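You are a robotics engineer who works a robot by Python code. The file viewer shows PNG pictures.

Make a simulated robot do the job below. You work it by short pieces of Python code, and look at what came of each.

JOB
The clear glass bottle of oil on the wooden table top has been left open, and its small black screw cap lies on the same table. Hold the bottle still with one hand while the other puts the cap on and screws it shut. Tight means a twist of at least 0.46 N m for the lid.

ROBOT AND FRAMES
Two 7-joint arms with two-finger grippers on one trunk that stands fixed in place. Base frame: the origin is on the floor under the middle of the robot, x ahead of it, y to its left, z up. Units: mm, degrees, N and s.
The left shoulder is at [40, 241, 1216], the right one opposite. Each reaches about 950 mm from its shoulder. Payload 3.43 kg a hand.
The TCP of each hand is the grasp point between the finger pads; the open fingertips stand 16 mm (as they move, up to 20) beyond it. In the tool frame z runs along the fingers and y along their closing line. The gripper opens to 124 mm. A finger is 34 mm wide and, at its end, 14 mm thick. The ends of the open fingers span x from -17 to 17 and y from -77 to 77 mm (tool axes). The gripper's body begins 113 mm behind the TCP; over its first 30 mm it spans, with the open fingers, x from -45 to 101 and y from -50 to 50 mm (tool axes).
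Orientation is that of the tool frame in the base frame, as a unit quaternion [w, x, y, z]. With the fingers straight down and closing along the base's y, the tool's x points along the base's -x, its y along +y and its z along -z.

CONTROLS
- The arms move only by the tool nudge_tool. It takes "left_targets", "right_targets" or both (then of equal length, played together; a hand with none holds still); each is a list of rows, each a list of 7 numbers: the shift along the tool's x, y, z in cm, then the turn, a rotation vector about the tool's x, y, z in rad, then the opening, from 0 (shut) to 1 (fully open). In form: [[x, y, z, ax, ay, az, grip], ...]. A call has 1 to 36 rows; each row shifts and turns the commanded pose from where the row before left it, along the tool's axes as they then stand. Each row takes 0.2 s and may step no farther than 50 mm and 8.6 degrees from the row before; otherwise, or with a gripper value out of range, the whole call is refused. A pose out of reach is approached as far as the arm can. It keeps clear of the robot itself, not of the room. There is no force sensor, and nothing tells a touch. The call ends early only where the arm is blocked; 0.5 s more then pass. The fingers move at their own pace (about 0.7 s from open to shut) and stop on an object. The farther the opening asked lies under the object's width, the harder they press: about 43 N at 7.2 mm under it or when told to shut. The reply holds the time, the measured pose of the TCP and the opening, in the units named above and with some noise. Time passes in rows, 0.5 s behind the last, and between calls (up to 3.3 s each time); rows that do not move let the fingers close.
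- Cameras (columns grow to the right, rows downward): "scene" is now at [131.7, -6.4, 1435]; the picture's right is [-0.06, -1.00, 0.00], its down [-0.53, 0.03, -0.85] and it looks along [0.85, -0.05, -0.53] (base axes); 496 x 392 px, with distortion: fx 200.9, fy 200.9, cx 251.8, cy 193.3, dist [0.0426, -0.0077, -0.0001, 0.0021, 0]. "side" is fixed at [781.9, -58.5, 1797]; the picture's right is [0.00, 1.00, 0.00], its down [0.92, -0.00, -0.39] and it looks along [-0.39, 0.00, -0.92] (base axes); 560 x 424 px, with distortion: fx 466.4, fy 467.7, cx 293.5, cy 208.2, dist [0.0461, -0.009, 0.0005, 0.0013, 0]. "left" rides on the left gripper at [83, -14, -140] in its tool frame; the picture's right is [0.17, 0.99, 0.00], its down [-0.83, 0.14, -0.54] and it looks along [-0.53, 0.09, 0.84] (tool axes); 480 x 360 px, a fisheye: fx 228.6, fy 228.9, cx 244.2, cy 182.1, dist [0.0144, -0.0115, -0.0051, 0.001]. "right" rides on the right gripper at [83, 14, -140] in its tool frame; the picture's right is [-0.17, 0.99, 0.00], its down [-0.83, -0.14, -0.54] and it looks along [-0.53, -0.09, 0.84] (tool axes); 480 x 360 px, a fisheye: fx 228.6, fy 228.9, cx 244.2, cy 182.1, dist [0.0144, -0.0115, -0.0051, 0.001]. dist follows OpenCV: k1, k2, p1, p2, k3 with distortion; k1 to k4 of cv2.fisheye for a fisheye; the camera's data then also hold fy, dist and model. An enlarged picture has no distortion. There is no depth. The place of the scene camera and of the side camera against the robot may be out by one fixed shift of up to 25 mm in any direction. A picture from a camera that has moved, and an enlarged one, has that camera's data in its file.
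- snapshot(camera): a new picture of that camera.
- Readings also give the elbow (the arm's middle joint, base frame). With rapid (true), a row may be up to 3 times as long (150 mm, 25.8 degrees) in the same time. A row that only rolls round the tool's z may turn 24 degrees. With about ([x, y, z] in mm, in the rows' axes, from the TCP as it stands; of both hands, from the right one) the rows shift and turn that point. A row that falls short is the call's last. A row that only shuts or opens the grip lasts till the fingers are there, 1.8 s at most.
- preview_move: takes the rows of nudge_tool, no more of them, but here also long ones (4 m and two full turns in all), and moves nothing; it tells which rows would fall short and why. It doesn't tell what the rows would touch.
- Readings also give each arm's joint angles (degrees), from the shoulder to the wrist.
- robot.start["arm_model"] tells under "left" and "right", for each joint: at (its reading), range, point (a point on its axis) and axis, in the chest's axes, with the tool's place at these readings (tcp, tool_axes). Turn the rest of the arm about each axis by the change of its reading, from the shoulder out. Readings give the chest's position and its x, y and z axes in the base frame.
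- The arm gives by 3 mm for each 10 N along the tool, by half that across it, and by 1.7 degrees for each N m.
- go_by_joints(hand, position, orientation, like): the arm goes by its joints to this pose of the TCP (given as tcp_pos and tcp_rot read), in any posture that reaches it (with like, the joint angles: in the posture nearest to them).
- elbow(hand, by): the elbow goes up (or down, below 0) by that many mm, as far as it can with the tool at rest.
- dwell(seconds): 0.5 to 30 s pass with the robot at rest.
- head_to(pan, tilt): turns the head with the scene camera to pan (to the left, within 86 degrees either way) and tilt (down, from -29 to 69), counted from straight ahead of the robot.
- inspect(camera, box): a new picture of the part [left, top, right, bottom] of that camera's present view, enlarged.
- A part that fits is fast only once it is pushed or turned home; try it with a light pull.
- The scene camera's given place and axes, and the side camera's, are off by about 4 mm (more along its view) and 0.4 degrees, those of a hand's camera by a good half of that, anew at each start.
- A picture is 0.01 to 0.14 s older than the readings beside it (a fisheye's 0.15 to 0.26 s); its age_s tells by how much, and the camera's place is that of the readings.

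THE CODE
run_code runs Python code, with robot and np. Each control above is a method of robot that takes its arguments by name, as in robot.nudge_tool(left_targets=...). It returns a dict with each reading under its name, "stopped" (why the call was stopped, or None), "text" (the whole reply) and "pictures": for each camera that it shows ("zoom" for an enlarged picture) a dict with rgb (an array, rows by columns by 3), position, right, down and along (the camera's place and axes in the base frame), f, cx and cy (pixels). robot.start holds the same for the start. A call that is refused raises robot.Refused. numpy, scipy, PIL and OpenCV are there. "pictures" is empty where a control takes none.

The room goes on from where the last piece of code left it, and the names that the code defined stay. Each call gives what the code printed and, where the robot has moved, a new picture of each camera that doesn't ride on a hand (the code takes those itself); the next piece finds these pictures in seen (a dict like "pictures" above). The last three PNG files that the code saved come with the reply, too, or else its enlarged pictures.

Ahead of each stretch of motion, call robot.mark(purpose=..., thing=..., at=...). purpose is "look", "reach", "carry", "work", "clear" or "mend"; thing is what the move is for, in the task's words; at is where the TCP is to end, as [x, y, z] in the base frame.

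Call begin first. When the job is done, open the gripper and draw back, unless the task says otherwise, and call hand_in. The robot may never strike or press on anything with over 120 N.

Request:
begin()

```text
The code runs in /workdir/runs/start0.
clock: 0.0
left_tcp_pos: [318.9, 122.9, 1196.6]
left_tcp_rot: [0.0, 0.037, 0.999, -0.001]
left_opening: 123.8
left_joint angles: [114.8, 38.3, -73.9, 125.5, -101.0, 128.4, -136.3]
left_elbow: [311.9, 445.1, 1350.1]
right_tcp_pos: [289.4, -178.3, 1275.8]
right_tcp_rot: [0.001, 0.038, 0.999, 0.0]
right_opening: 123.9
right_joint angles: [119.6, 43.9, -64.7, 121.0, -106.1, 150.0, -145.1]
right_elbow: [279.0, -472.6, 1365.7]
chest position: [0.0, -0.2, 1216.5]
chest axes: [[1.0, 0.0, 0.0], [0.0, 1.0, 0.0], [0.0, 0.0, 1.0]]
head pan, tilt: [-3.3, 31.9]
at 0 s; pictures: scene, side
```

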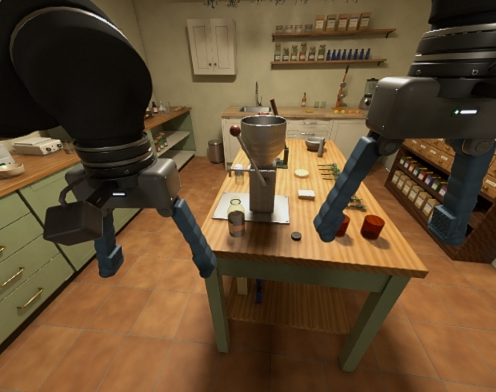

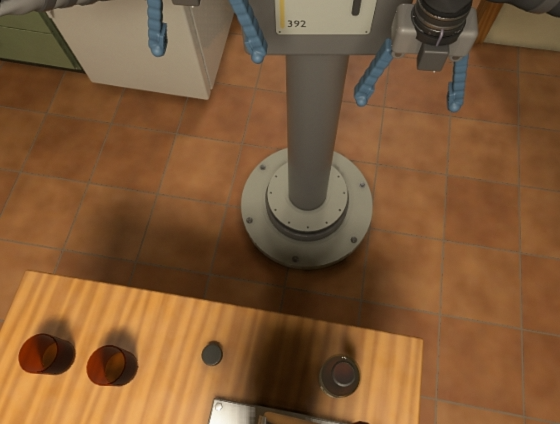

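```python
from PIL import Image
import cv2, json
print(robot.start.keys())
for k,v in robot.start['pictures'].items():
    print(k,{a:(b if a!='rgb' else b.shape) for a,b in v.items()})
print(robot.start['arm_model'])
def save(p,name,scale=1):
    im=Image.fromarray(np.asarray(p['rgb']).astype('uint8'))
    if scale!=1: im=im.resize((int(im.width*scale),int(im.height*scale)),Image.LANCZOS)
    im.save(name)
def meta(p): return {a:(b if a!='rgb' else b.shape) for a,b in p.items()}
Z={}
r=robot.inspect(camera='scene',box=[205,180,315,262]); Z['sc1']=r['pictures']['zoom']; print(r['text']); print(meta(Z['sc1']))
r=robot.inspect(camera='side',box=[300,335,390,415]); Z['si1']=r['pictures']['zoom']; print(meta(Z['si1']))
r=robot.inspect(camera='side',box=[175,320,255,385]); Z['si2']=r['pictures']['zoom']; print(meta(Z['si2']))
for k in Z: save(Z[k],k+'.png')
```

```text
dict_keys(['stopped', 'text', 'clock', 'left_tcp_pos', 'left_tcp_rot', 'left_opening', 'left_joint angles', 'left_elbow', 'right_tcp_pos', 'right_tcp_rot', 'right_opening', 'right_joint angles', 'right_elbow', 'chest position', 'chest axes', 'head pan, tilt', 'pictures', 'arm_model'])
scene {'position': array([ 131.7,   -6.4, 1435. ]), 'right': array([-0.0572, -0.9984,  0.    ]), 'down': array([-0.5272,  0.0302, -0.8492]), 'along': array([ 0.8478, -0.0485, -0.528 ]), 'f': 200.9, 'cx': 251.8, 'cy': 193.3, 'fy': 200.9, 'dist': array([ 0.0426, -0.0077, -0.0001,  0.0021,  0.    ]), 'model': 'radial', 'age_s': 0.034, 'rgb': (392, 496, 3)}
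right {'position': array([ 206.8, -157.1, 1415.8]), 'right': array([0.242 , 0.9702, 0.0011]), 'down': array([ 0.8167, -0.2043,  0.5397]), 'along': array([ 0.5239, -0.1297, -0.8419]), 'f': 228.6, 'cx': 244.2, 'cy': 182.1, 'fy': 228.9, 'dist': array([ 0.0144, -0.0115, -0.0051,  0.001 ]), 'model': 'fisheye', 'age_s': 0.19, 'rgb': (360, 480, 3)}
left {'position': array([ 233.9,  114.4, 1335.5]), 'right': array([-0.0912,  0.9958, -0.002 ]), 'down': array([0.8382, 0.0778, 0.5399]), 'along': array([ 0.5377,  0.0476, -0.8417]), 'f': 228.6, 'cx': 244.2, 'cy': 182.1, 'fy': 228.9, 'dist': array([ 0.0144, -0.0115, -0.0051,  0.001 ]), 'model': 'fisheye', 'age_s': 0.213, 'rgb': (360, 480, 3)}
side {'position': array([ 781.9,  -58.5, 1797. ]), 'right': array([0.0012, 1.    , 0.    ]), 'down': array([ 0.9219, -0.0011, -0.3875]), 'along': array([-3.875e-01,  5.000e-04, -9.219e-01]), 'f': 466.4, 'cx': 293.5, 'cy': 208.2, 'fy': 467.7, 'dist': array([ 0.0461, -0.009 ,  0.0005,  0.0013,  0.    ]), 'model': 'radial', 'age_s': 0.103, 'rgb': (424, 560, 3)}
{'left': {'at': [114.8, 38.3, -73.94, 125.47, -101.02, 128.39, -136.31], 'range': [[-66.0, 170.0], [-23.0, 147.0], [-147.0, 147.0], [2.0, 144.0], [-164.0, 164.0], [-164.0, 164.0], [-172.0, 172.0]], 'point': [[40.0, 168.3, 0.0], [40.0, 241.2, 0.0], [118.3, 309.3, 36.2], [314.2, 444.7, 136.2], [332.8, 343.1, 176.8], [317.6, 122.8, 225.9], [317.5, 122.7, 170.9]], 'axis': [[0.0, -1.0, 0.0], [-0.4194, 0.0, 0.9078], [-0.7124, -0.6197, -0.3292], [0.5587, -0.2171, -0.8004], [0.0676, 0.9738, -0.217], [0.6439, 0.5801, 0.4988], [0.0008, 0.0015, 1.0]], 'slides': [False, False, False, False, False, False, False], 'tcp': [317.4, 122.4, -19.1], 'tool_axes': [[-0.9972, 0.0752, 0.0006], [0.0752, 0.9972, -0.0015], [-0.0008, -0.0015, -1.0]]}, 'right': {'at': [119.6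, 43.86, -64.73, 120.99, -106.09, 149.98, -145.08], 'range': [[-66.0, 170.0], [-23.0, 147.0], [-147.0, 147.0], [2.0, 144.0], [-164.0, 164.0], [-164.0, 164.0], [-172.0, 172.0]], 'point': [[40.0, -168.4, 0.0], [40.0, -241.3, 0.0], [108.9, -317.4, 39.1], [280.1, -474.7, 151.7], [298.3, -385.2, 214.8], [290.0, -178.1, 305.3], [290.0, -178.0, 250.3]], 'axis': [[0.0, -1.0, 0.0], [0.4939, 0.0, -0.8695], [0.6269, -0.6929, 0.3561], [-0.7039, -0.3078, 0.6401], [-0.0366, 0.9157, 0.4001], [-0.4396, 0.7467, -0.4991], [-0.0005, 0.0011, -1.0]], 'slides': [False, False, False, False, False, False, False], 'tcp': [289.9, -177.8, 60.3], 'tool_axes': [[-0.997, 0.0773, 0.0006], [0.0773, 0.997, 0.0011], [-0.0005, 0.0011, -1.0]]}}
4.53 times; it has an f, cx and cy of its own
{'position': array([ 131.7,   -6.4, 1435. ]), 'right': array([-0.0572, -0.9984,  0.    ]), 'down': array([-0.5272,  0.0302, -0.8492]), 'along': array([ 0.8478, -0.0485, -0.528 ]), 'f': 909.3, 'cx': 211.5, 'cy': 69.1, 'age_s': 0.034, 'rgb': (388, 496, 3)}
{'position': array([ 781.9,  -58.5, 1797. ]), 'right': array([0.0012, 1.    , 0.    ]), 'down': array([ 0.9219, -0.0011, -0.3875]), 'along': array([-3.875e-01,  5.000e-04, -9.219e-01]), 'f': 2489.8, 'cx': 7.3, 'cy': -671.1, 'age_s': 0.103, 'rgb': (420, 560, 3)}
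{'position': array([ 781.9,  -58.5, 1797. ]), 'right': array([0.0012, 1.    , 0.    ]), 'down': array([ 0.9219, -0.0011, -0.3875]), 'along': array([-3.875e-01,  5.000e-04, -9.219e-01]), 'f': 3052.7, 'cx': 791.3, 'cy': -726.1, 'age_s': 0.103, 'rgb': (420, 560, 3)}
at 0 s; pictures: sc1.png, si1.png, si2.png
```

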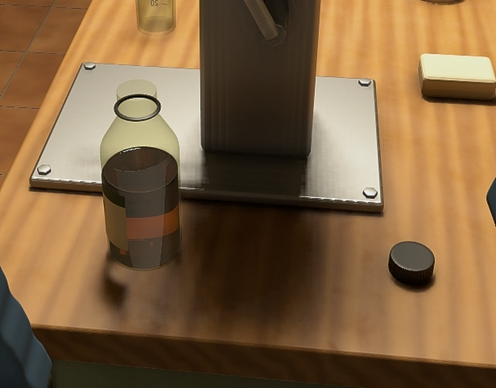

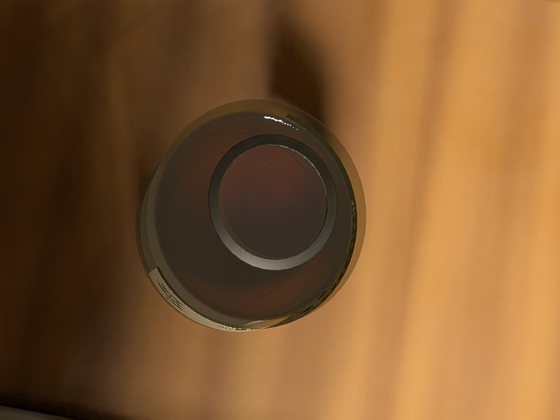

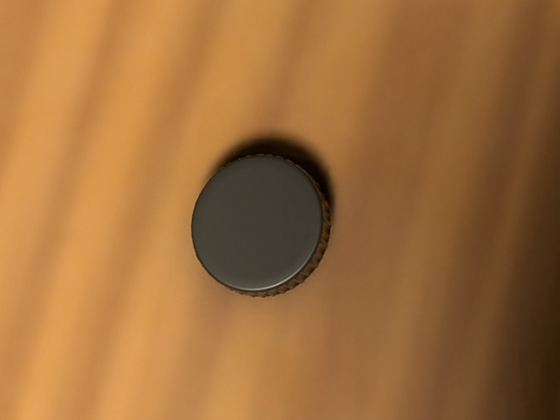

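```python
r=robot.inspect(camera='scene',box=[218,188,260,246]); Z['scb']=r['pictures']['zoom']; print(meta(Z['scb']))
r=robot.inspect(camera='scene',box=[276,220,316,252]); Z['scc']=r['pictures']['zoom']; print(meta(Z['scc']))
save(Z['scb'],'scb.png',2);save(Z['scc'],'scc.png',2)
a=robot.snapshot(camera='left')['pictures']['left'];b=robot.snapshot(camera='right')['pictures']['right']
Z['L0']=a;Z['R0']=b
Image.fromarray(np.hstack([a['rgb'],b['rgb']])).resize((1920,720),Image.LANCZOS).save('hands.png')
```

```text
{'position': array([ 131.7,   -6.4, 1435. ]), 'right': array([-0.0572, -0.9984,  0.    ]), 'down': array([-0.5272,  0.0302, -0.8492]), 'along': array([ 0.8478, -0.0485, -0.528 ]), 'f': 1346.0, 'cx': 333.5, 'cy': 35.7, 'age_s': 0.034, 'rgb': (388, 496, 3)}
{'position': array([ 131.7,   -6.4, 1435. ]), 'right': array([-0.0572, -0.9984,  0.    ]), 'down': array([-0.5272,  0.0302, -0.8492]), 'along': array([ 0.8478, -0.0485, -0.528 ]), 'f': 2440.3, 'cx': -285.6, 'cy': -322.2, 'age_s': 0.034, 'rgb': (388, 496, 3)}
at 0 s; pictures: scb.png, scc.png, hands.png
```

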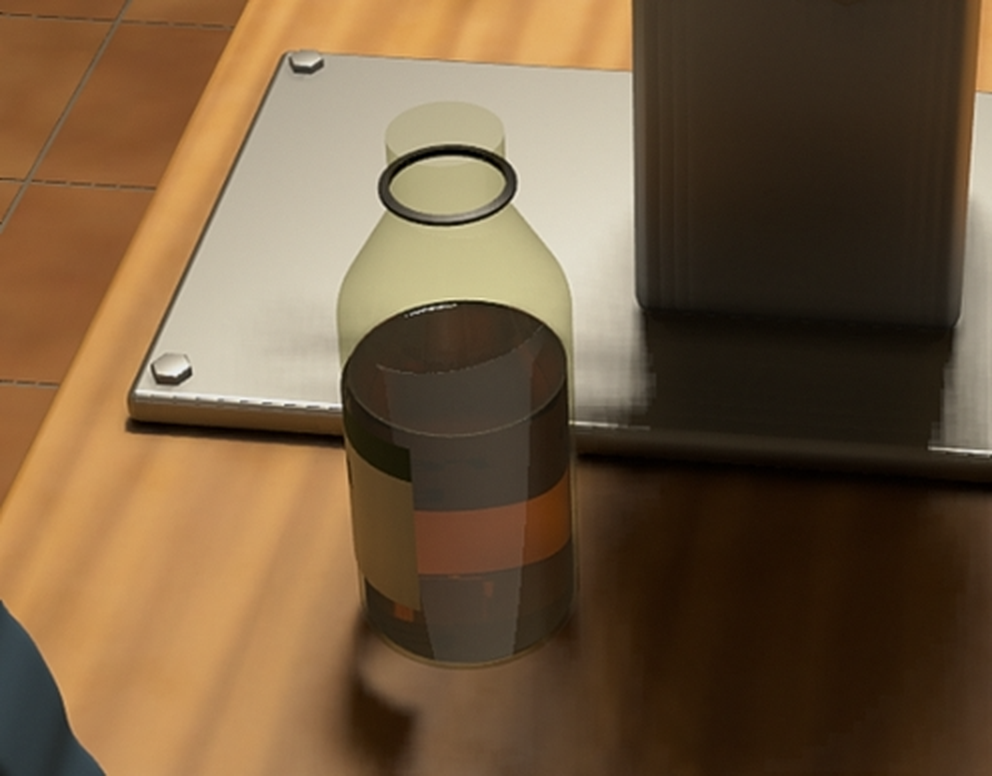

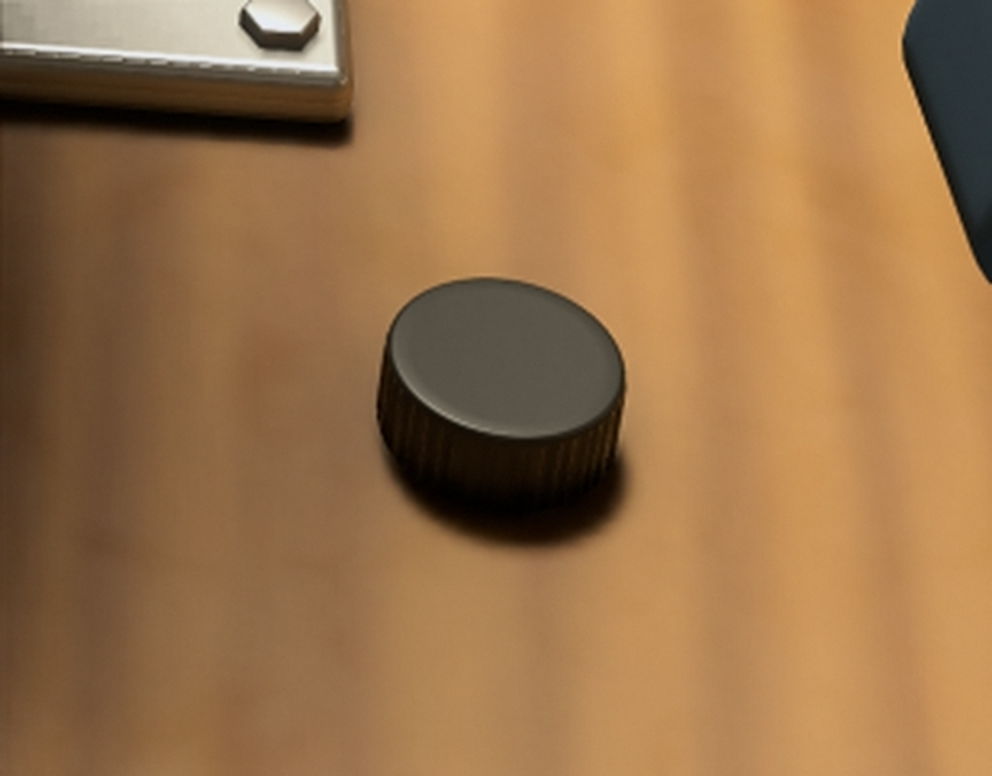

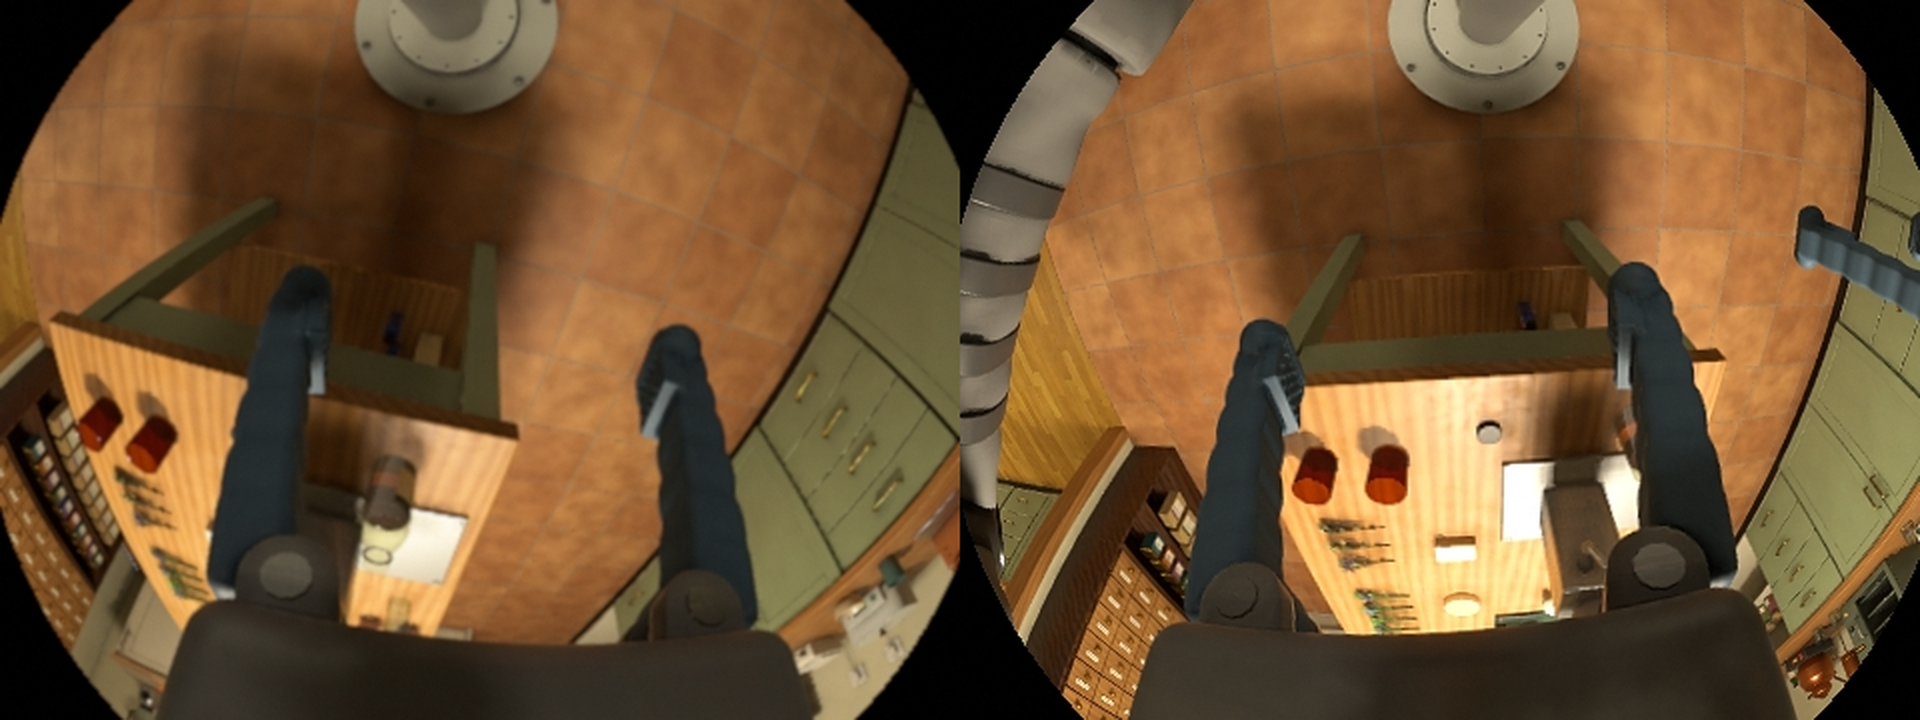

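```python
r=robot.inspect(camera='left',box=[160,215,240,295]); Z['Lb']=r['pictures']['zoom']; print(meta(Z['Lb']))
r=robot.inspect(camera='right',box=[235,190,315,260]); Z['Rc']=r['pictures']['zoom']; print(meta(Z['Rc']))
r=robot.inspect(camera='scene',box=[190,100,350,260]); Z['scp']=r['pictures']['zoom']; print(meta(Z['scp']))
save(Z['Lb'],'Lb.png',2);save(Z['Rc'],'Rc.png',2);save(Z['scp'],'scp.png',2)
```

```text
{'position': array([ 233.9,  114.4, 1335.5]), 'right': array([-0.0912,  0.9958, -0.002 ]), 'down': array([0.8382, 0.0778, 0.5399]), 'along': array([ 0.5377,  0.0476, -0.8417]), 'f': 1145.0, 'cx': 491.2, 'cy': -166.1, 'age_s': 0.213, 'rgb': (480, 480, 3)}
{'position': array([ 206.8, -157.1, 1415.8]), 'right': array([0.242 , 0.9702, 0.0011]), 'down': array([ 0.8167, -0.2043,  0.5397]), 'along': array([ 0.5239, -0.1297, -0.8419]), 'f': 1282.9, 'cx': 53.2, 'cy': -17.0, 'age_s': 0.19, 'rgb': (480, 480, 3)}
{'position': array([ 131.7,   -6.4, 1435. ]), 'right': array([-0.0572, -0.9984,  0.    ]), 'down': array([-0.5272,  0.0302, -0.8492]), 'along': array([ 0.8478, -0.0485, -0.528 ]), 'f': 490.8, 'cx': 204.7, 'cy': 225.7, 'age_s': 0.034, 'rgb': (388, 496, 3)}
at 0 s; pictures: Lb.png, Rc.png, scp.png
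```

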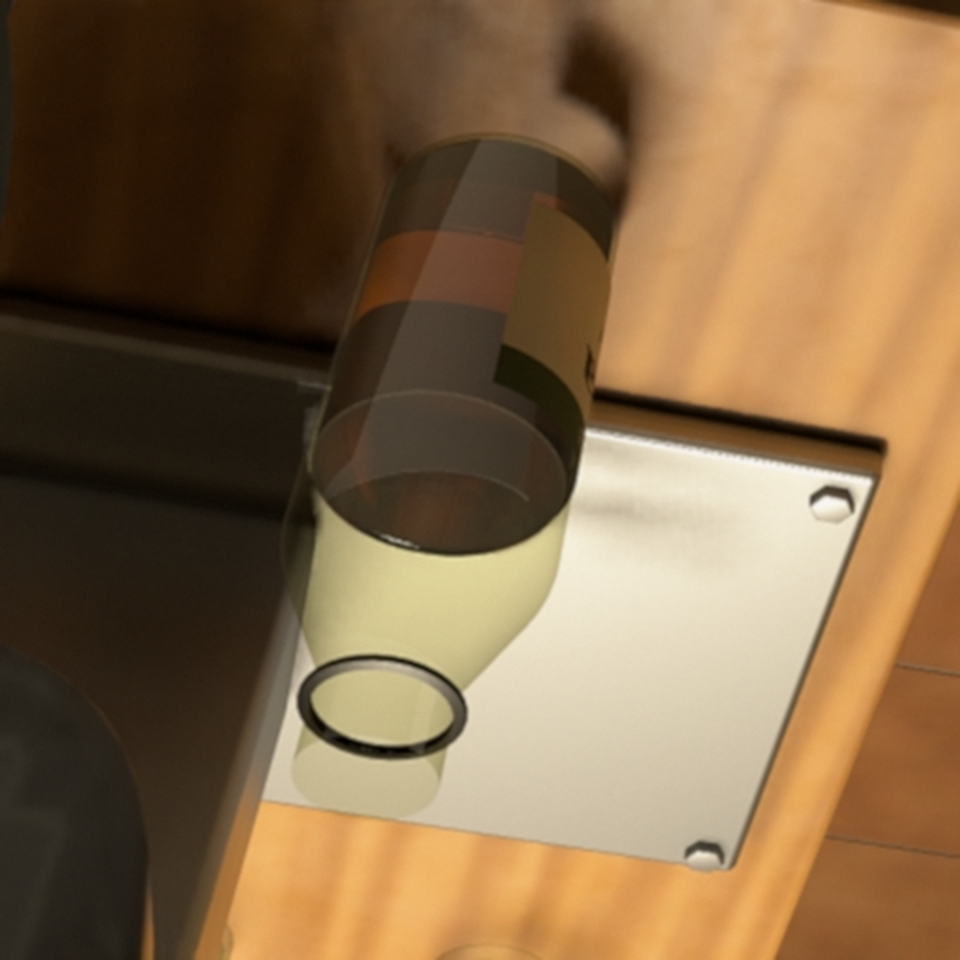

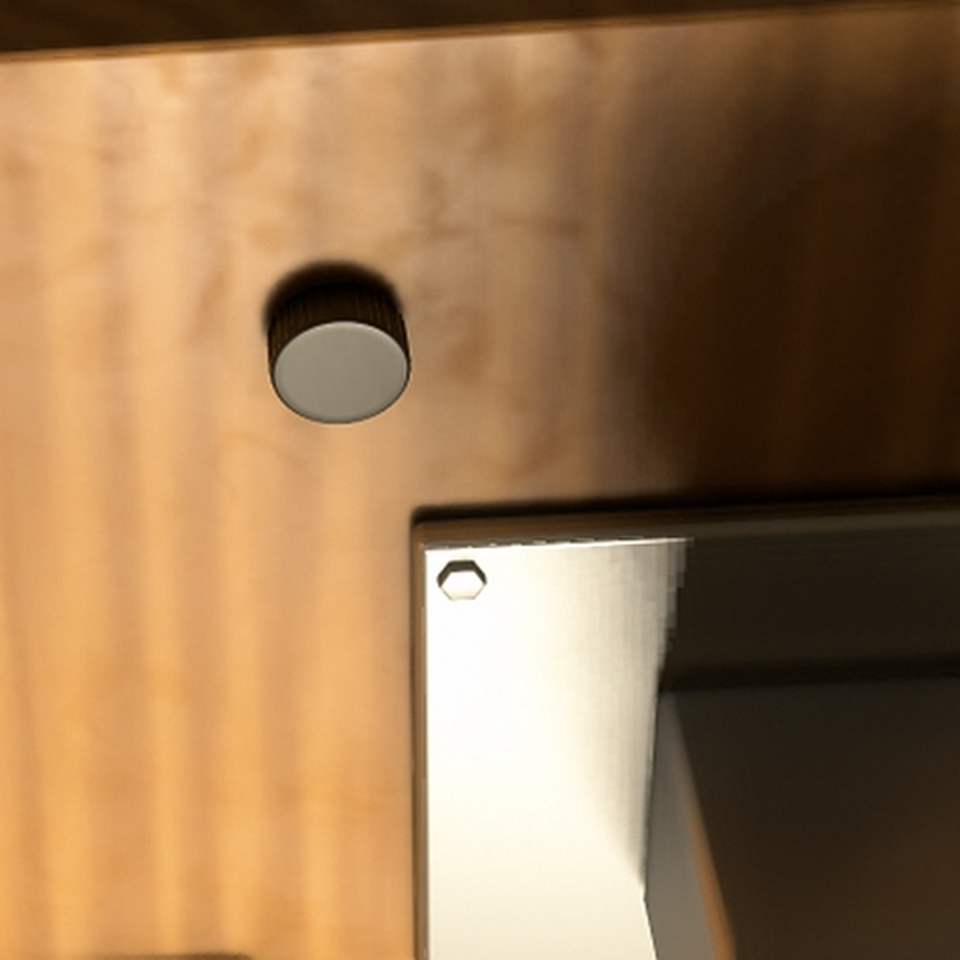

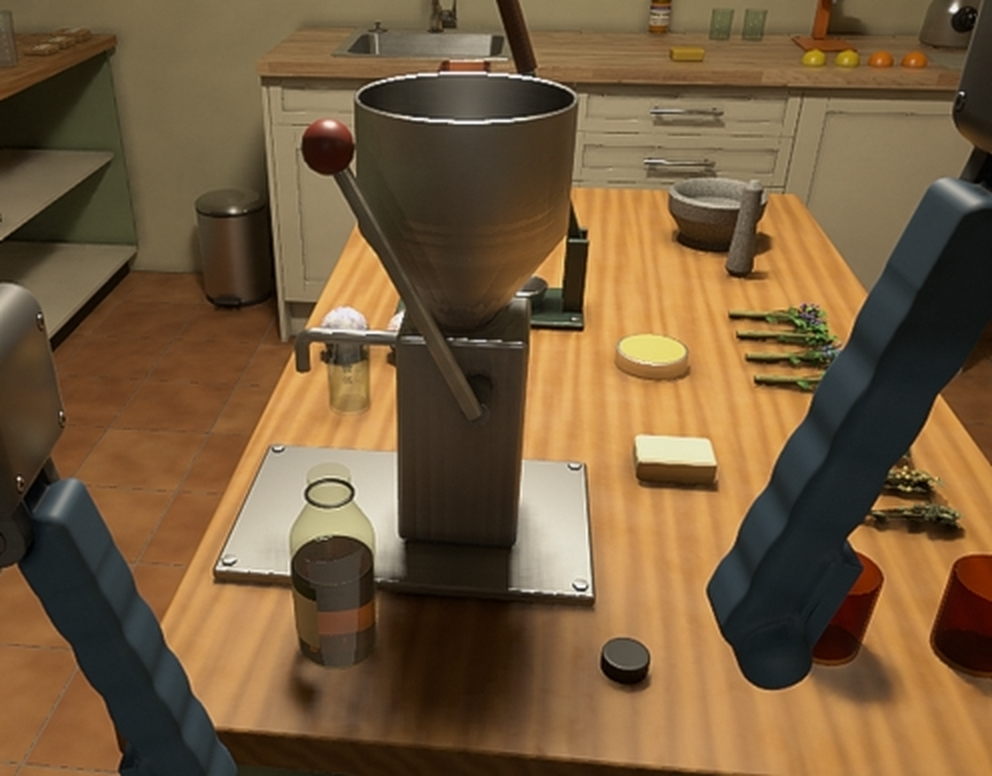

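```python
def ray(p,u,v,s=1):
    u=(u+0.5)/s-0.5; v=(v+0.5)/s-0.5
    if 'dist' in p:
        K=np.array([[p['f'],0,p['cx']],[0,p['fy'],p['cy']],[0,0,1.]])
        pt=np.array([[[u,v]]],float)
        if p['model']=='fisheye': x,y=cv2.fisheye.undistortPoints(pt,K,np.array(p['dist'],float))[0,0]
        else: x,y=cv2.undistortPoints(pt,K,np.array(p['dist'],float))[0,0]
    else:
        x=(u-p['cx'])/p['f']; y=(v-p['cy'])/p['f']
    d=x*p['right']+y*p['down']+p['along']
    return np.array(p['position'],float),d/np.linalg.norm(d)
def tri(rays):
    A=np.zeros((3,3));b=np.zeros(3)
    for o,d in rays:
        M=np.eye(3)-np.outer(d,d);A+=M;b+=M@o
    X=np.linalg.solve(A,b)
    return X.round(1),[round(float(np.linalg.norm(np.cross(X-o,d))),1) for o,d in rays]
def proj(p,X,s=1):
    X=np.atleast_2d(X)-p['position']
    c=np.stack([X@p['right'],X@p['down'],X@p['along']],1)
    if 'dist' in p:
        K=np.array([[p['f'],0,p['cx']],[0,p['fy'],p['cy']],[0,0,1.]])
        if p['model']=='fisheye': uv=cv2.fisheye.projectPoints(c[None].astype(float),np.zeros(3),np.zeros(3),K,np.array(p['dist'],float))[0][0]
        else: uv=cv2.projectPoints(c.astype(float),np.zeros(3),np.zeros(3),K,np.array(p['dist'],float))[0][:,0]
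    else:
        uv=np.stack([p['cx']+p['f']*c[:,0]/c[:,2],p['cy']+p['f']*c[:,1]/c[:,2]],1)
    return (uv+0.5)*s-0.5
def atz(r,z):
    o,d=r; return (o+d*(z-o[2])/d[2]).round(1)
S0=robot.start['pictures']
ring=[ray(Z['scb'],447.5,185,2),ray(Z['Lb'],382.5,707,2),ray(Z['si1'],272,202)]
cap=[ray(Z['scc'],507,358,2),ray(Z['Rc'],341,372,2),ray(Z['si2'],257,226)]
for n,R in (('ring',ring),('cap',cap)):
    print(n,tri(R),'sc+side',tri([R[0],R[2]]),'hand+side',tri(R[1:]),'sc+hand',tri(R[:2]))
print('boltFL',tri([ray(Z['scb'],171,367,2),ray(Z['Lb'],832,503,2)]))
print('boltBL',tri([ray(Z['scb'],305,60,2),ray(Z['Lb'],704,855,2)]))
print('boltFR',tri([ray(Z['scc'],279,17,2),ray(Z['Rc'],462,583,2),ray(S0['side'],218,406)]))
# robot base centre on the side view
print(proj(S0['side'],[[0,0,0],[0,0,50]]))
r=robot.inspect(camera='side',box=[225,135,390,280]); Z['base']=r['pictures']['zoom']; save(Z['base'],'base.png',2)
r=robot.inspect(camera='side',box=[190,370,400,424]); Z['sip']=r['pictures']['zoom']; save(Z['sip'],'sip.png',2)
print(meta(Z['base']),meta(Z['sip']))
```

```text
ring (array([ 735.1,   19.3, 1021.6]), [3.1, 3.0, 0.3]) sc+side (array([ 735.1,   18.9, 1025.4]), [0.3, 0.3]) hand+side (array([ 734.7,   19.7, 1018.4]), [0.1, 0.1]) sc+hand (array([ 744.5,   18.6, 1015.6]), [2.9, 2.9])
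cap (array([ 693.2, -210.8,  882.6]), [7.2, 8.0, 1.4]) sc+side (array([ 694.9, -210.2,  890.9]), [0.2, 0.2]) hand+side (array([ 692.9, -211.8,  871.5]), [1.9, 1.9]) sc+hand (array([ 667.7, -204.3,  908.6]), [6.7, 6.7])
boltFL (array([873.7, 122.5, 854.5]), [3.8, 3.8])
boltBL (array([1065.4,   86.6,  862.4]), [1.7, 1.7])
boltFR (array([ 780.2, -192.2,  883.1]), [6.0, 6.8, 1.8])
[[307.20178475 202.33792414]
 [307.5322201  197.46069402]]
{'position': array([ 781.9,  -58.5, 1797. ]), 'right': array([0.0012, 1.    , 0.    ]), 'down': array([ 0.9219, -0.0011, -0.3875]), 'along': array([-3.875e-01,  5.000e-04, -9.219e-01]), 'f': 1356.4, 'cx': 239.5, 'cy': 212.0, 'age_s': 0.103, 'rgb': (420, 560, 3)} {'position': array([ 781.9,  -58.5, 1797. ]), 'right': array([0.0012, 1.    , 0.    ]), 'down': array([ 0.9219, -0.0011, -0.3875]), 'along': array([-3.875e-01,  5.000e-04, -9.219e-01]), 'f': 1253.2, 'cx': 276.3, 'cy': -168.2, 'age_s': 0.103, 'rgb': (420, 560, 3)}
at 0 s; pictures: base.png, sip.png
```

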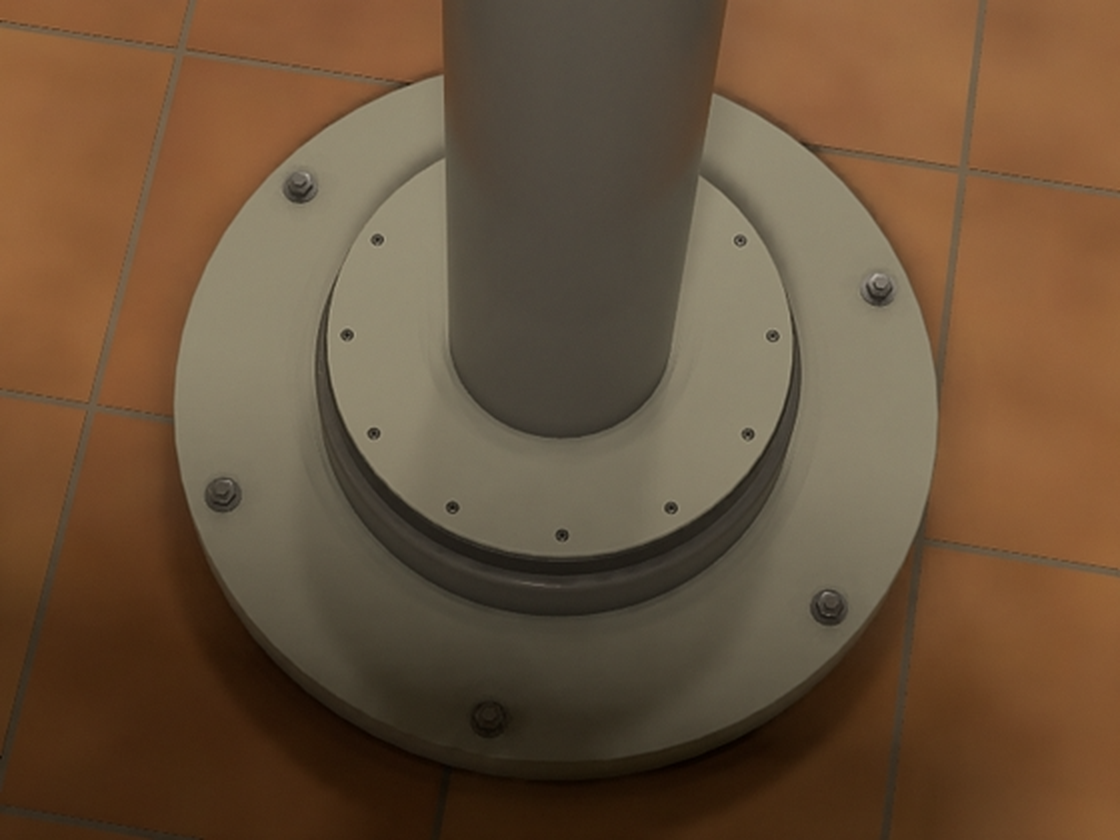

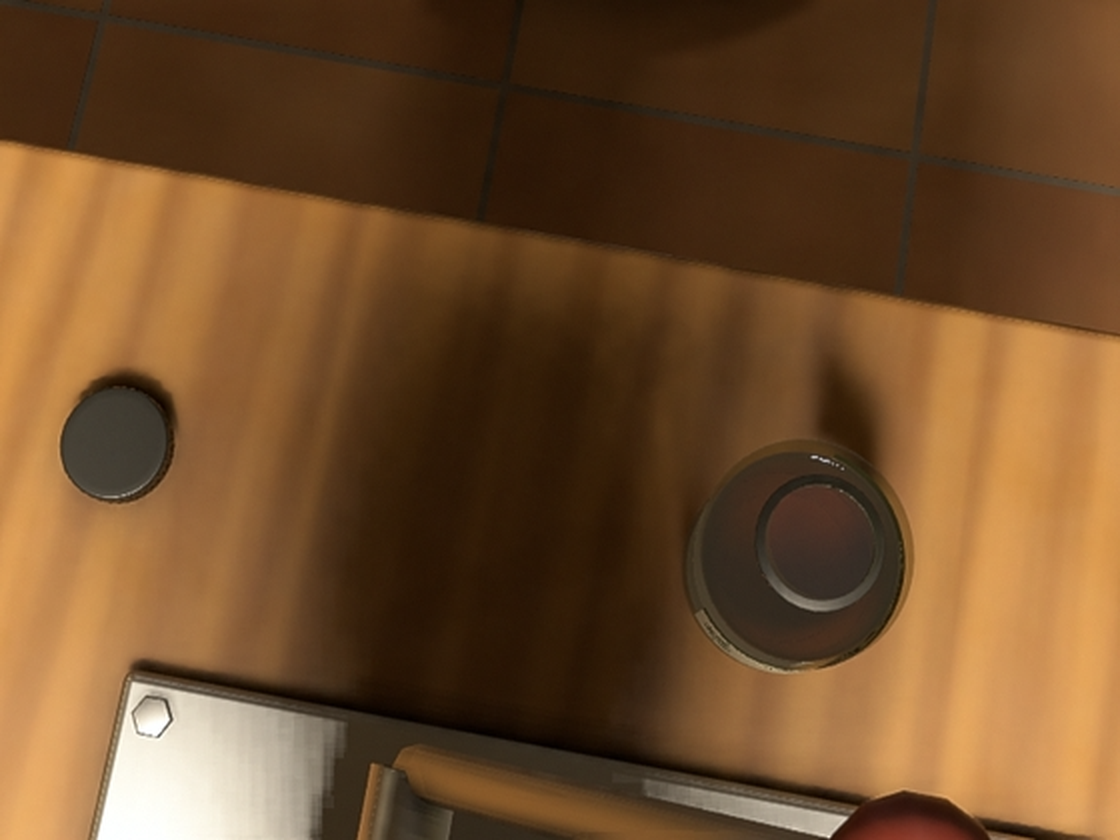

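```python
def zoom(cam,box,key):
    Z[key]=robot.inspect(camera=cam,box=box)['pictures']['zoom']; return Z[key]
def sheet(keys,name,cols=3):
    W=max(Z[k]['rgb'].shape[1] for k in keys);H=max(Z[k]['rgb'].shape[0] for k in keys)
    rows=(len(keys)+cols-1)//cols
    im=np.zeros((rows*H,cols*W,3),'uint8')
    for i,k in enumerate(keys):
        a=Z[k]['rgb']; y=(i//cols)*H;x=(i%cols)*W
        im[y:y+a.shape[0],x:x+a.shape[1]]=a; print(k,'offset',x,y,a.shape)
    Image.fromarray(im).save(name)
zoom('side',[385,310,460,370],'si_FL');zoom('left',[225,185,295,255],'L_FL');zoom('right',[345,145,415,215],'R_FL')
zoom('side',[0,245,75,305],'si_FR');zoom('left',[0,125,70,195],'L_FR');zoom('scene',[390,240,465,300],'sc_FR')
sheet(['si_FL','L_FL','R_FL','si_FR','L_FR','sc_FR'],'corners.png')
zoom('side',[120,0,290,80],'si_rf');zoom('side',[335,10,495,125],'si_lf');zoom('side',[310,384,410,424],'si_knob')
zoom('scene',[205,105,300,185],'sc_knob');zoom('right',[260,220,360,320],'R_press');zoom('left',[130,230,230,330],'L_press')
sheet(['si_rf','si_lf','si_knob','sc_knob','R_press','L_press'],'press.png')
```

```text
si_FL offset 0 0 (420, 560, 3)
L_FL offset 560 0 (480, 480, 3)
R_FL offset 1120 0 (480, 480, 3)
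si_FR offset 0 480 (420, 560, 3)
L_FR offset 560 480 (480, 480, 3)
sc_FR offset 1120 480 (388, 496, 3)
si_rf offset 0 0 (420, 560, 3)
si_lf offset 560 0 (420, 560, 3)
si_knob offset 1120 0 (420, 560, 3)
sc_knob offset 0 480 (388, 496, 3)
R_press offset 560 480 (480, 480, 3)
L_press offset 1120 480 (480, 480, 3)
at 0 s; pictures: corners.png, press.png
```

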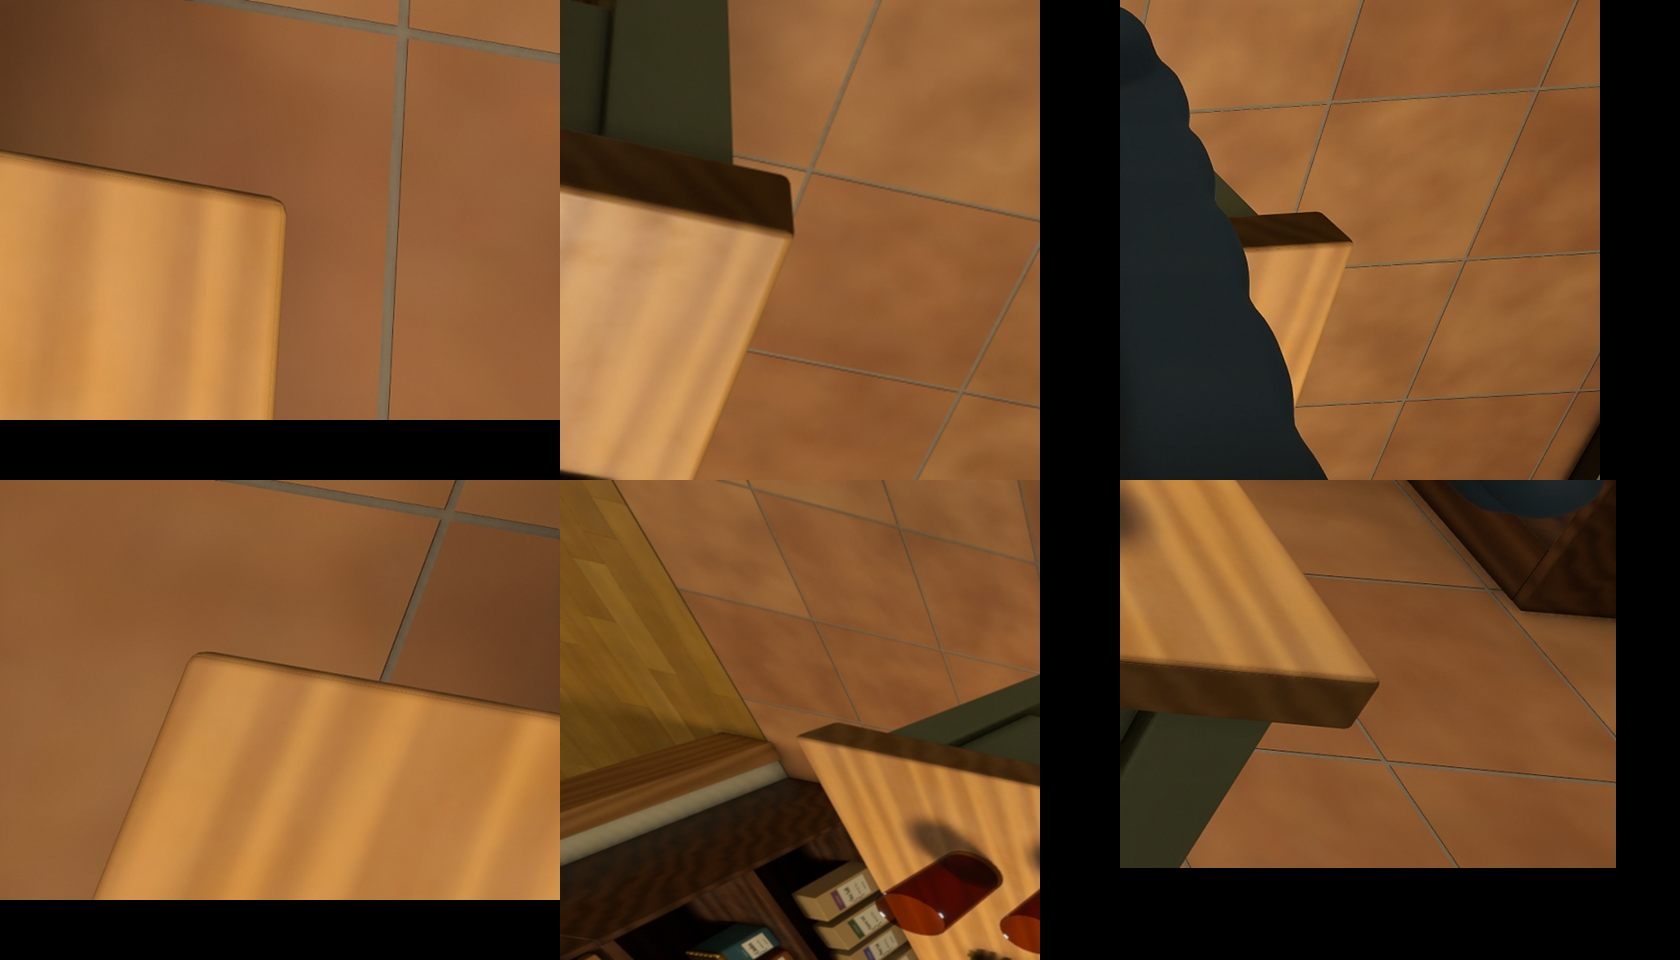

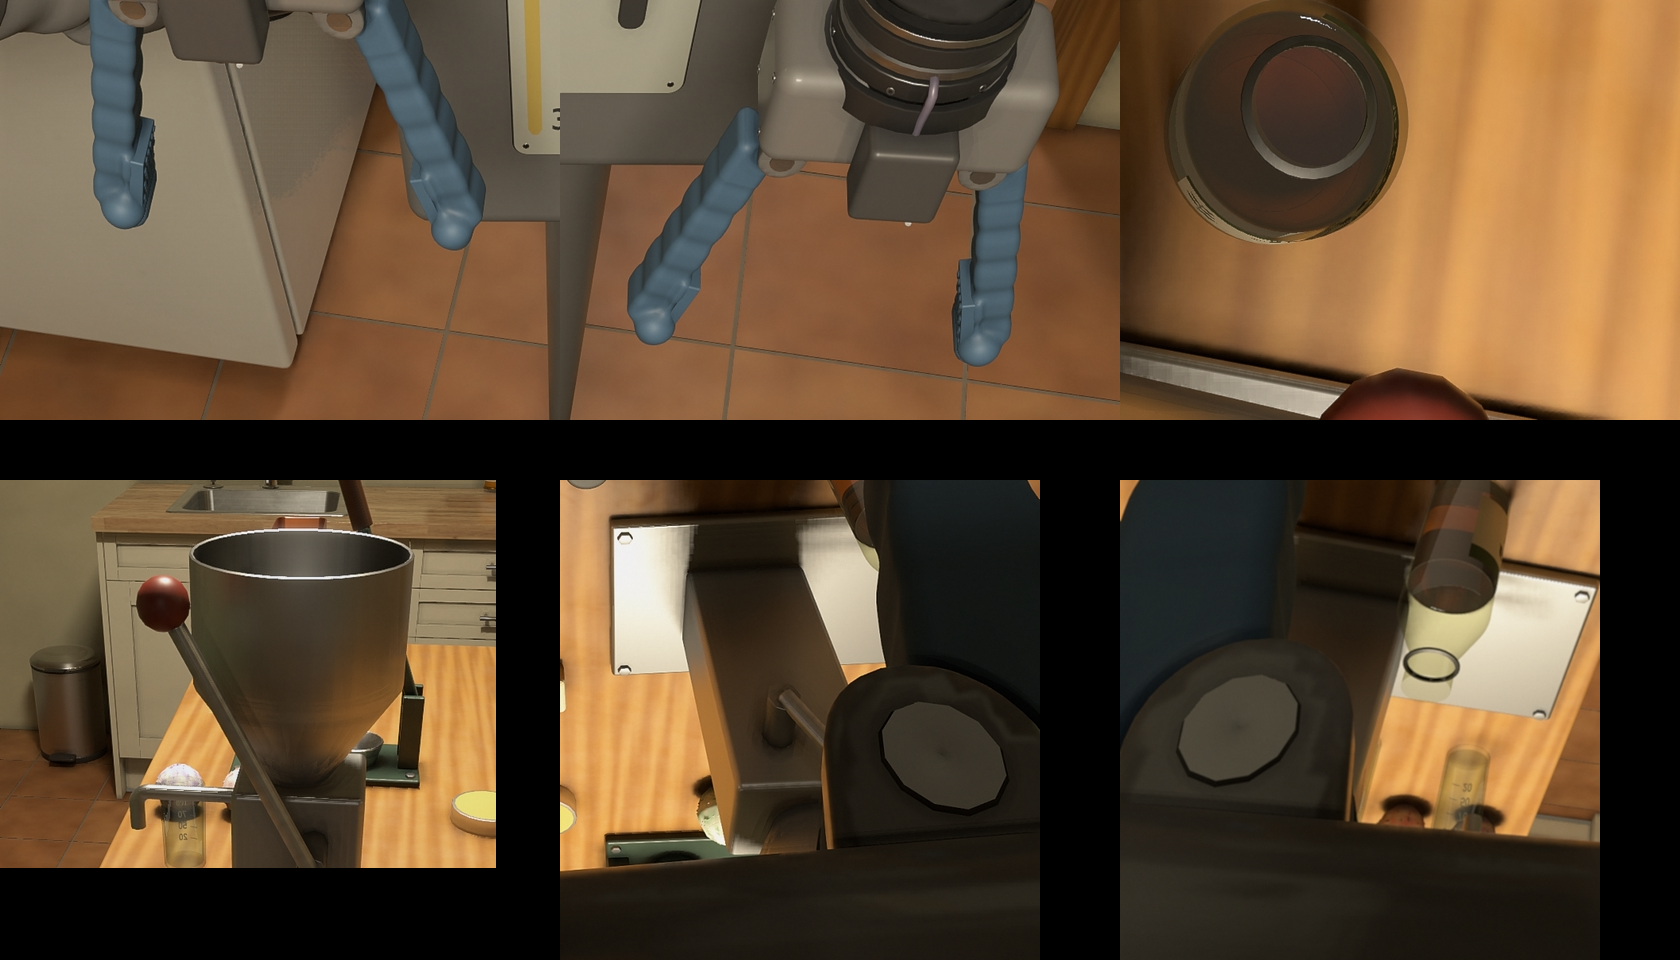

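```python
from scipy.spatial.transform import Rotation as Rot
from scipy.optimize import least_squares
def Rq(q): return Rot.from_quat([q[1],q[2],q[3],q[0]])
def qR(R): q=R.as_quat(); return [q[3],q[0],q[1],q[2]]
for k,u,v in [('si_FL',403,32),('L_FL',250,171),('L_FL',402,392),('R_FL',211,101),('R_FL',419,89),('R_FL',346,260),('si_FR',448,35),('sc_FR',266,281),('L_FR',339,48),('L_FR',255,141),('L_FR',382,172)]:
    print(k,u,v,atz(ray(Z[k],u,v),0))
camof=lambda k:{'sc':'scene','si':'side','ba':'side'}.get(k[:2],{'L':'left','R':'right'}.get(k[0]))
obs={
'ring':[('scb',447.5,185,2),('Lb',382.5,707,2),('si1',272,202,1)],
'cap':[('scc',507,358,2),('Rc',341,372,2),('si2',257,226,1)],
'bFL':[('scb',171,364,2),('Lb',832,507,2)],
'bBL':[('scb',305,58,2),('Lb',704,859,2)],
'bFR':[('scc',279,15,2),('Rc',462,586,2),('sip',152,717,2)],
'bBR':[('scp',576,465,2),('R_press',64,191,1)],
'FL':[('si_FL',283,203,1),('L_FL',233,236,1),('R_FL',232,242,1)],
'FR':[('si_FR',195,174,1),('L_FR',239,256,1),('sc_FR',258,202,1)],
}
for n,o in obs.items(): print(n,tri([ray(Z[k],u,v,s) for k,u,v,s in o]))
st=robot.start
for h,k,pts in (('right','si_rf',[(122,207),(453,227)]),('left','si_lf',[(94,324),(417,345)])):
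    R=Rq(st[h+'_tcp_rot']);P=np.array(st[h+'_tcp_pos'])
    for (u,v) in pts:
        print(h,R.inv().apply(atz(ray(Z[k],u,v),P[2]-9)-P).round(1))
```

```text
si_FL 403 32 [462.5 496.6   0. ]
L_FL 250 171 [1334.8  351.6    0. ]
L_FL 402 392 [1683.5  596.9    0. ]
R_FL 211 101 [1082.4  695.1   -0. ]
R_FL 419 89 [1136.4  990.     0. ]
R_FL 346 260 [1433.3  939.5    0. ]
si_FR 448 35 [ 204.8 -978.3    0. ]
sc_FR 266 281 [ 1041.7 -1428.6     0. ]
L_FR 339 48 [  435.4 -1318.      0. ]
L_FR 255 141 [  679.6 -1659.7     0. ]
L_FR 382 172 [  733.5 -1370.1     0. ]
ring (array([ 735.1,   19.3, 1021.6]), [3.1, 3.0, 0.3])
cap (array([ 693.2, -210.8,  882.6]), [7.2, 8.0, 1.4])
bFL (array([875.2, 122.6, 854.8]), [3.7, 3.7])
bBL (array([1066.3,   86.7,  863.1]), [1.5, 1.5])
bFR (array([ 781. , -192.1,  883.2]), [5.8, 6.5, 1.3])
bBR (array([ 951.6, -222.2,  897.9]), [4.3, 4.3])
FL (array([659.9, 196.7, 859.5]), [4.8, 2.0, 5.7])
FR (array([ 523.8, -598.3,  869.4]), [2.2, 10.3, 8.5])
right [-31.2 -72.    9.1]
right [-31.4  71.9   9.1]
left [-30.6 -72.7   9.1]
left [-31.4  69.4   8.9]
at 0 s; pictures: none, as the robot has not moved
```

```python
cams=['scene','side','left','right']
names=list(obs)
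X0=np.array([tri([ray(Z[k],u,v,s) for k,u,v,s in obs[n]])[0] for n in names])
tiles=[('si_FL',403,32),('L_FL',250,171),('L_FL',402,392),('R_FL',211,101),('R_FL',419,89),('R_FL',346,260),('si_FR',448,35),('sc_FR',266,281),('L_FR',339,48),('L_FR',255,141),('L_FR',382,172),
 ('base',90/2,404/2),('base',180/2,51/2),('base',963/2,171/2),('base',920/2,540/2),('sip',508/2,87/2),('sip',914/2,156/2),('sip',105/2,16/2)]
T0=np.array([atz(ray(Z[k],u,v),0)[:2] for k,u,v in tiles])
th=np.radians(-9.9); Rg=lambda t:np.array([[np.cos(t),-np.sin(t)],[np.sin(t),np.cos(t)]])
G=(T0-T0[0])@Rg(th)/300; print(G.round(2)); Gi=np.round(G)
def adj(p,cam,x):
    i=cams.index(cam); t=x[3+6*i:6+6*i]+(x[:3] if i<2 else 0); R=Rot.from_rotvec(np.radians(x[6+6*i:9+6*i]))
    q=dict(p); q['position']=p['position']+t
    for a in('right','down','along'): q[a]=R.apply(p[a])
    return q
def res(x):
    r=list(x[:3]/14)
    for i in range(4):
        r+=list(x[3+6*i:6+6*i]/(2.5 if i<2 else 1.6))+list(x[6+6*i:9+6*i]/(0.25 if i<2 else 0.17))
    P=x[27:27+3*len(names)].reshape(-1,3); e=x[27+3*len(names):]
    def ang(k,u,v,s,X,sig):
        o,d=ray(adj(Z[k],camof(k),x),u,v,s); w=X-o; w/=np.linalg.norm(w); return list(np.cross(w,d)/sig)
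    for n,X in zip(names,P):
        for k,u,v,s in obs[n]: r+=ang(k,u,v,s,X,0.002 if n[0]=='F' else 0.0009)
    I=names.index
    r+=[(P[I(a),2]-P[I('bFL'),2])/0.5 for a in('bBL','bFR','bBR')]+[(P[I('FL'),2]-P[I('FR'),2])/0.5]
    for (k,u,v),g in zip(tiles,Gi):
        r+=ang(k,u,v,1,np.r_[e[:2]+Rg(e[2])@g*e[3],0],0.0012)
    for h,k,pts in (('right','si_rf',[(122,207),(453,227)]),('left','si_lf',[(94,324),(417,345)])):
        R=Rq(st[h+'_tcp_rot']);Pp=np.array(st[h+'_tcp_pos'])
        for (u,v),sg in zip(pts,(-1,1)): r+=ang(k,u,v,1,Pp+R.apply([e[4],sg*e[5],e[6]]),0.002)
    r+=[(e[4]+9)/4,(e[5]-70)/2,(e[6]-8)/2]
    return np.array(r)
x0=np.r_[np.zeros(27),X0.ravel(),T0[0],th,300,-9,70,8]
sol=least_squares(res,x0,loss='soft_l1');xs=sol.x
print(sol.cost,len(sol.fun),np.abs(sol.fun).max());print('shift',xs[:3].round(1));print(xs[3:27].reshape(4,6).round(2))
PP=dict(zip(names,xs[27:27+3*len(names)].reshape(-1,3)))
for n in names: print(n,PP[n].round(1))
print(xs[-7:])
```

```text
[[ 0.    0.  ]
 [ 2.95  0.02]
 [ 3.95  1.03]
 [ 1.92  1.01]
 [ 1.93  2.01]
 [ 2.93  2.01]
 [-0.   -4.99]
 [ 3.01 -5.99]
 [ 0.95 -5.97]
 [ 1.95 -6.96]
 [ 1.96 -5.97]
 [-1.01 -3.  ]
 [-2.   -2.99]
 [-1.99 -1.  ]
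 [-1.   -1.  ]
 [-0.   -1.99]
 [-0.   -1.  ]
 [-0.   -2.99]]
6.718051825105476 163 1.5518099146554374
shift [-21.7   1.5   4.4]
[[-1.33  0.08  0.58  0.14 -0.04  0.03]
 [ 0.84 -0.04 -0.44  0.09 -0.12  0.01]
 [-0.51 -0.35  0.02 -0.08  0.11 -0.06]
 [ 0.58  0.39  0.02 -0.01 -0.03 -0.01]]
ring [ 715.9   21.7 1028.7]
cap [ 675.6 -207.9  892.1]
bFL [816.9 119.9 892.4]
bBL [1007.9   86.6  892.4]
bFR [ 762.8 -189.6  892.4]
bBR [ 953.3 -223.4  892.4]
FL [645.3 191.9 875.5]
FR [ 508.4 -592.3  875.5]
[ 4.44298741e+02  5.02276418e+02 -1.72180185e-01  2.99802521e+02
 -9.59423334e+00  7.16528000e+01  8.21201191e+00]
at 0 s; pictures: none, as the robot has not moved
```

```python
def A(k): return adj(Z[k],camof(k),xs)
def rr(k,u,v,s=1): return ray(A(k),u,v,s)
# cap diameter
print('cap',atz(rr('si2',192,228),891),atz(rr('si2',323,226),891),atz(rr('si2',258,159),891),atz(rr('si2',256,292),891), atz(rr('si2',333,228),877))
print('ring',atz(rr('si1',208,203),1028.7),atz(rr('si1',336,203),1028.7))
def prof(k,u,v,s,c=np.array([715.9,21.7])):
    o,d=rr(k,u,v,s); t=((c-o[:2])@d[:2])/(d[:2]@d[:2]); X=o+t*d; return round(np.linalg.norm(X[:2]-c),1),round(X[2],1)
for n,u,v in[('topL',385,133),('topR',504,133),('ringL',378,187),('ringR',517,183),('shL',337,305),('shR',572,295),('botL',358,600),('botR',579,590),('oilL',343,378),('oilR',568,365)]: print(n,prof('scb',u,v,2))
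for n,u,v in[('topL',293,770),('topR',441,780),('ringL',297,700),('ringR',467,714),('shL',282,540),('shR',560,560)]: print(n,prof('Lb',u,v,2))
print('bottom front',atz(rr('scb',472,668,2),876),atz(rr('Lb',497,131,2),876))
print('top far',atz(rr('scb',444,101,2),1045),atz(rr('Lb',372,816,2),1045))
# knob
o,d=rr('sc_knob',163,123)
print('knob',tri([(o,d),rr('si_knob',286,468)]))
print('knob width',np.linalg.norm(atz(rr('si_knob',200,418),1310)-atz(rr('si_knob',370,418),1310)))
print('lever root',tri([rr('scp',474,414,2),rr('R_press',224,214)]))
print('body top front R',tri([rr('scp',527,345,2),rr('R_press',180,305)]))
print('body bottom',atz(rr('scp',400,541,2),888),atz(rr('scp',514,546,2),888))
for n,u,v in[('L',191,76),('R',413,76),('near',302,98),('far',302,50)]:
    print(n,[atz(rr('sc_knob',u,v),z) for z in (1300,1310,1320)])
print('cups',atz(rr('si_FR',0,0),876),atz(ray(adj(S0['side'],'side',xs),106,365),960),atz(ray(adj(S0['side'],'side',xs),38,353),960))
```

```text
cap [ 676.1 -226.7  891. ] [ 675.6 -189.3  891. ] [ 657.1 -209.1  891. ] [ 693.6 -207.3  891. ] [ 674.9 -188.4  877. ]
ring [ 716.1    3.  1028.7] [ 716.2   40.6 1028.7]
topL (np.float64(15.8), np.float64(1046.6))
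topR (np.float64(16.0), np.float64(1044.5))
ringL (np.float64(18.6), np.float64(1029.5))
ringR (np.float64(19.0), np.float64(1028.1))
shL (np.float64(32.2), np.float64(991.6))
shR (np.float64(33.1), np.float64(990.1))
botL (np.float64(33.3), np.float64(882.2))
botR (np.float64(32.9), np.float64(879.9))
oilL (np.float64(32.3), np.float64(966.0))
oilR (np.float64(31.4), np.float64(965.4))
topL (np.float64(15.5), np.float64(1046.7))
topR (np.float64(16.1), np.float64(1043.6))
ringL (np.float64(18.6), np.float64(1030.9))
ringR (np.float64(18.7), np.float64(1027.5))
shL (np.float64(31.9), np.float64(993.3))
shR (np.float64(32.9), np.float64(985.6))
bottom front [688.6  21.  876. ] [687.6  20.2 876. ]
top far [ 732.4   22.  1045. ] [ 731.4   22.2 1045. ]
knob (array([ 792.3,   13. , 1262.9]), [0.1, 0.1])
knob width 28.6
lever root (array([ 777.1,  -92.6, 1056.4]), [1.0, 1.0])
body top front R (array([ 815.1, -138.1, 1097. ]), [0.7, 0.7])
body bottom [839.9 -35.7 888. ] [ 826.  -140.4  888. ]
L [array([ 762.2,   -7.1, 1300. ]), array([ 715.5,   -6.9, 1310. ]), array([ 668.8,   -6.8, 1320. ])]
R [array([ 752.5, -148.5, 1300. ]), array([ 706.5, -138.2, 1310. ]), array([ 660.5, -128. , 1320. ])]
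near [array([ 699.5,  -71.7, 1300. ]), array([ 657.3,  -66.9, 1310. ]), array([ 615.1,  -62.2, 1320. ])]
far [array([ 839.8,  -86.6, 1300. ]), array([ 787.5,  -80.8, 1310. ]), array([ 735.3,  -75. , 1320. ])]
cups [ 455.7 -662.1  876. ] [ 696.9 -374.   960. ] [ 676.3 -491.9  960. ]
at 0 s; pictures: none, as the robot has not moved
```

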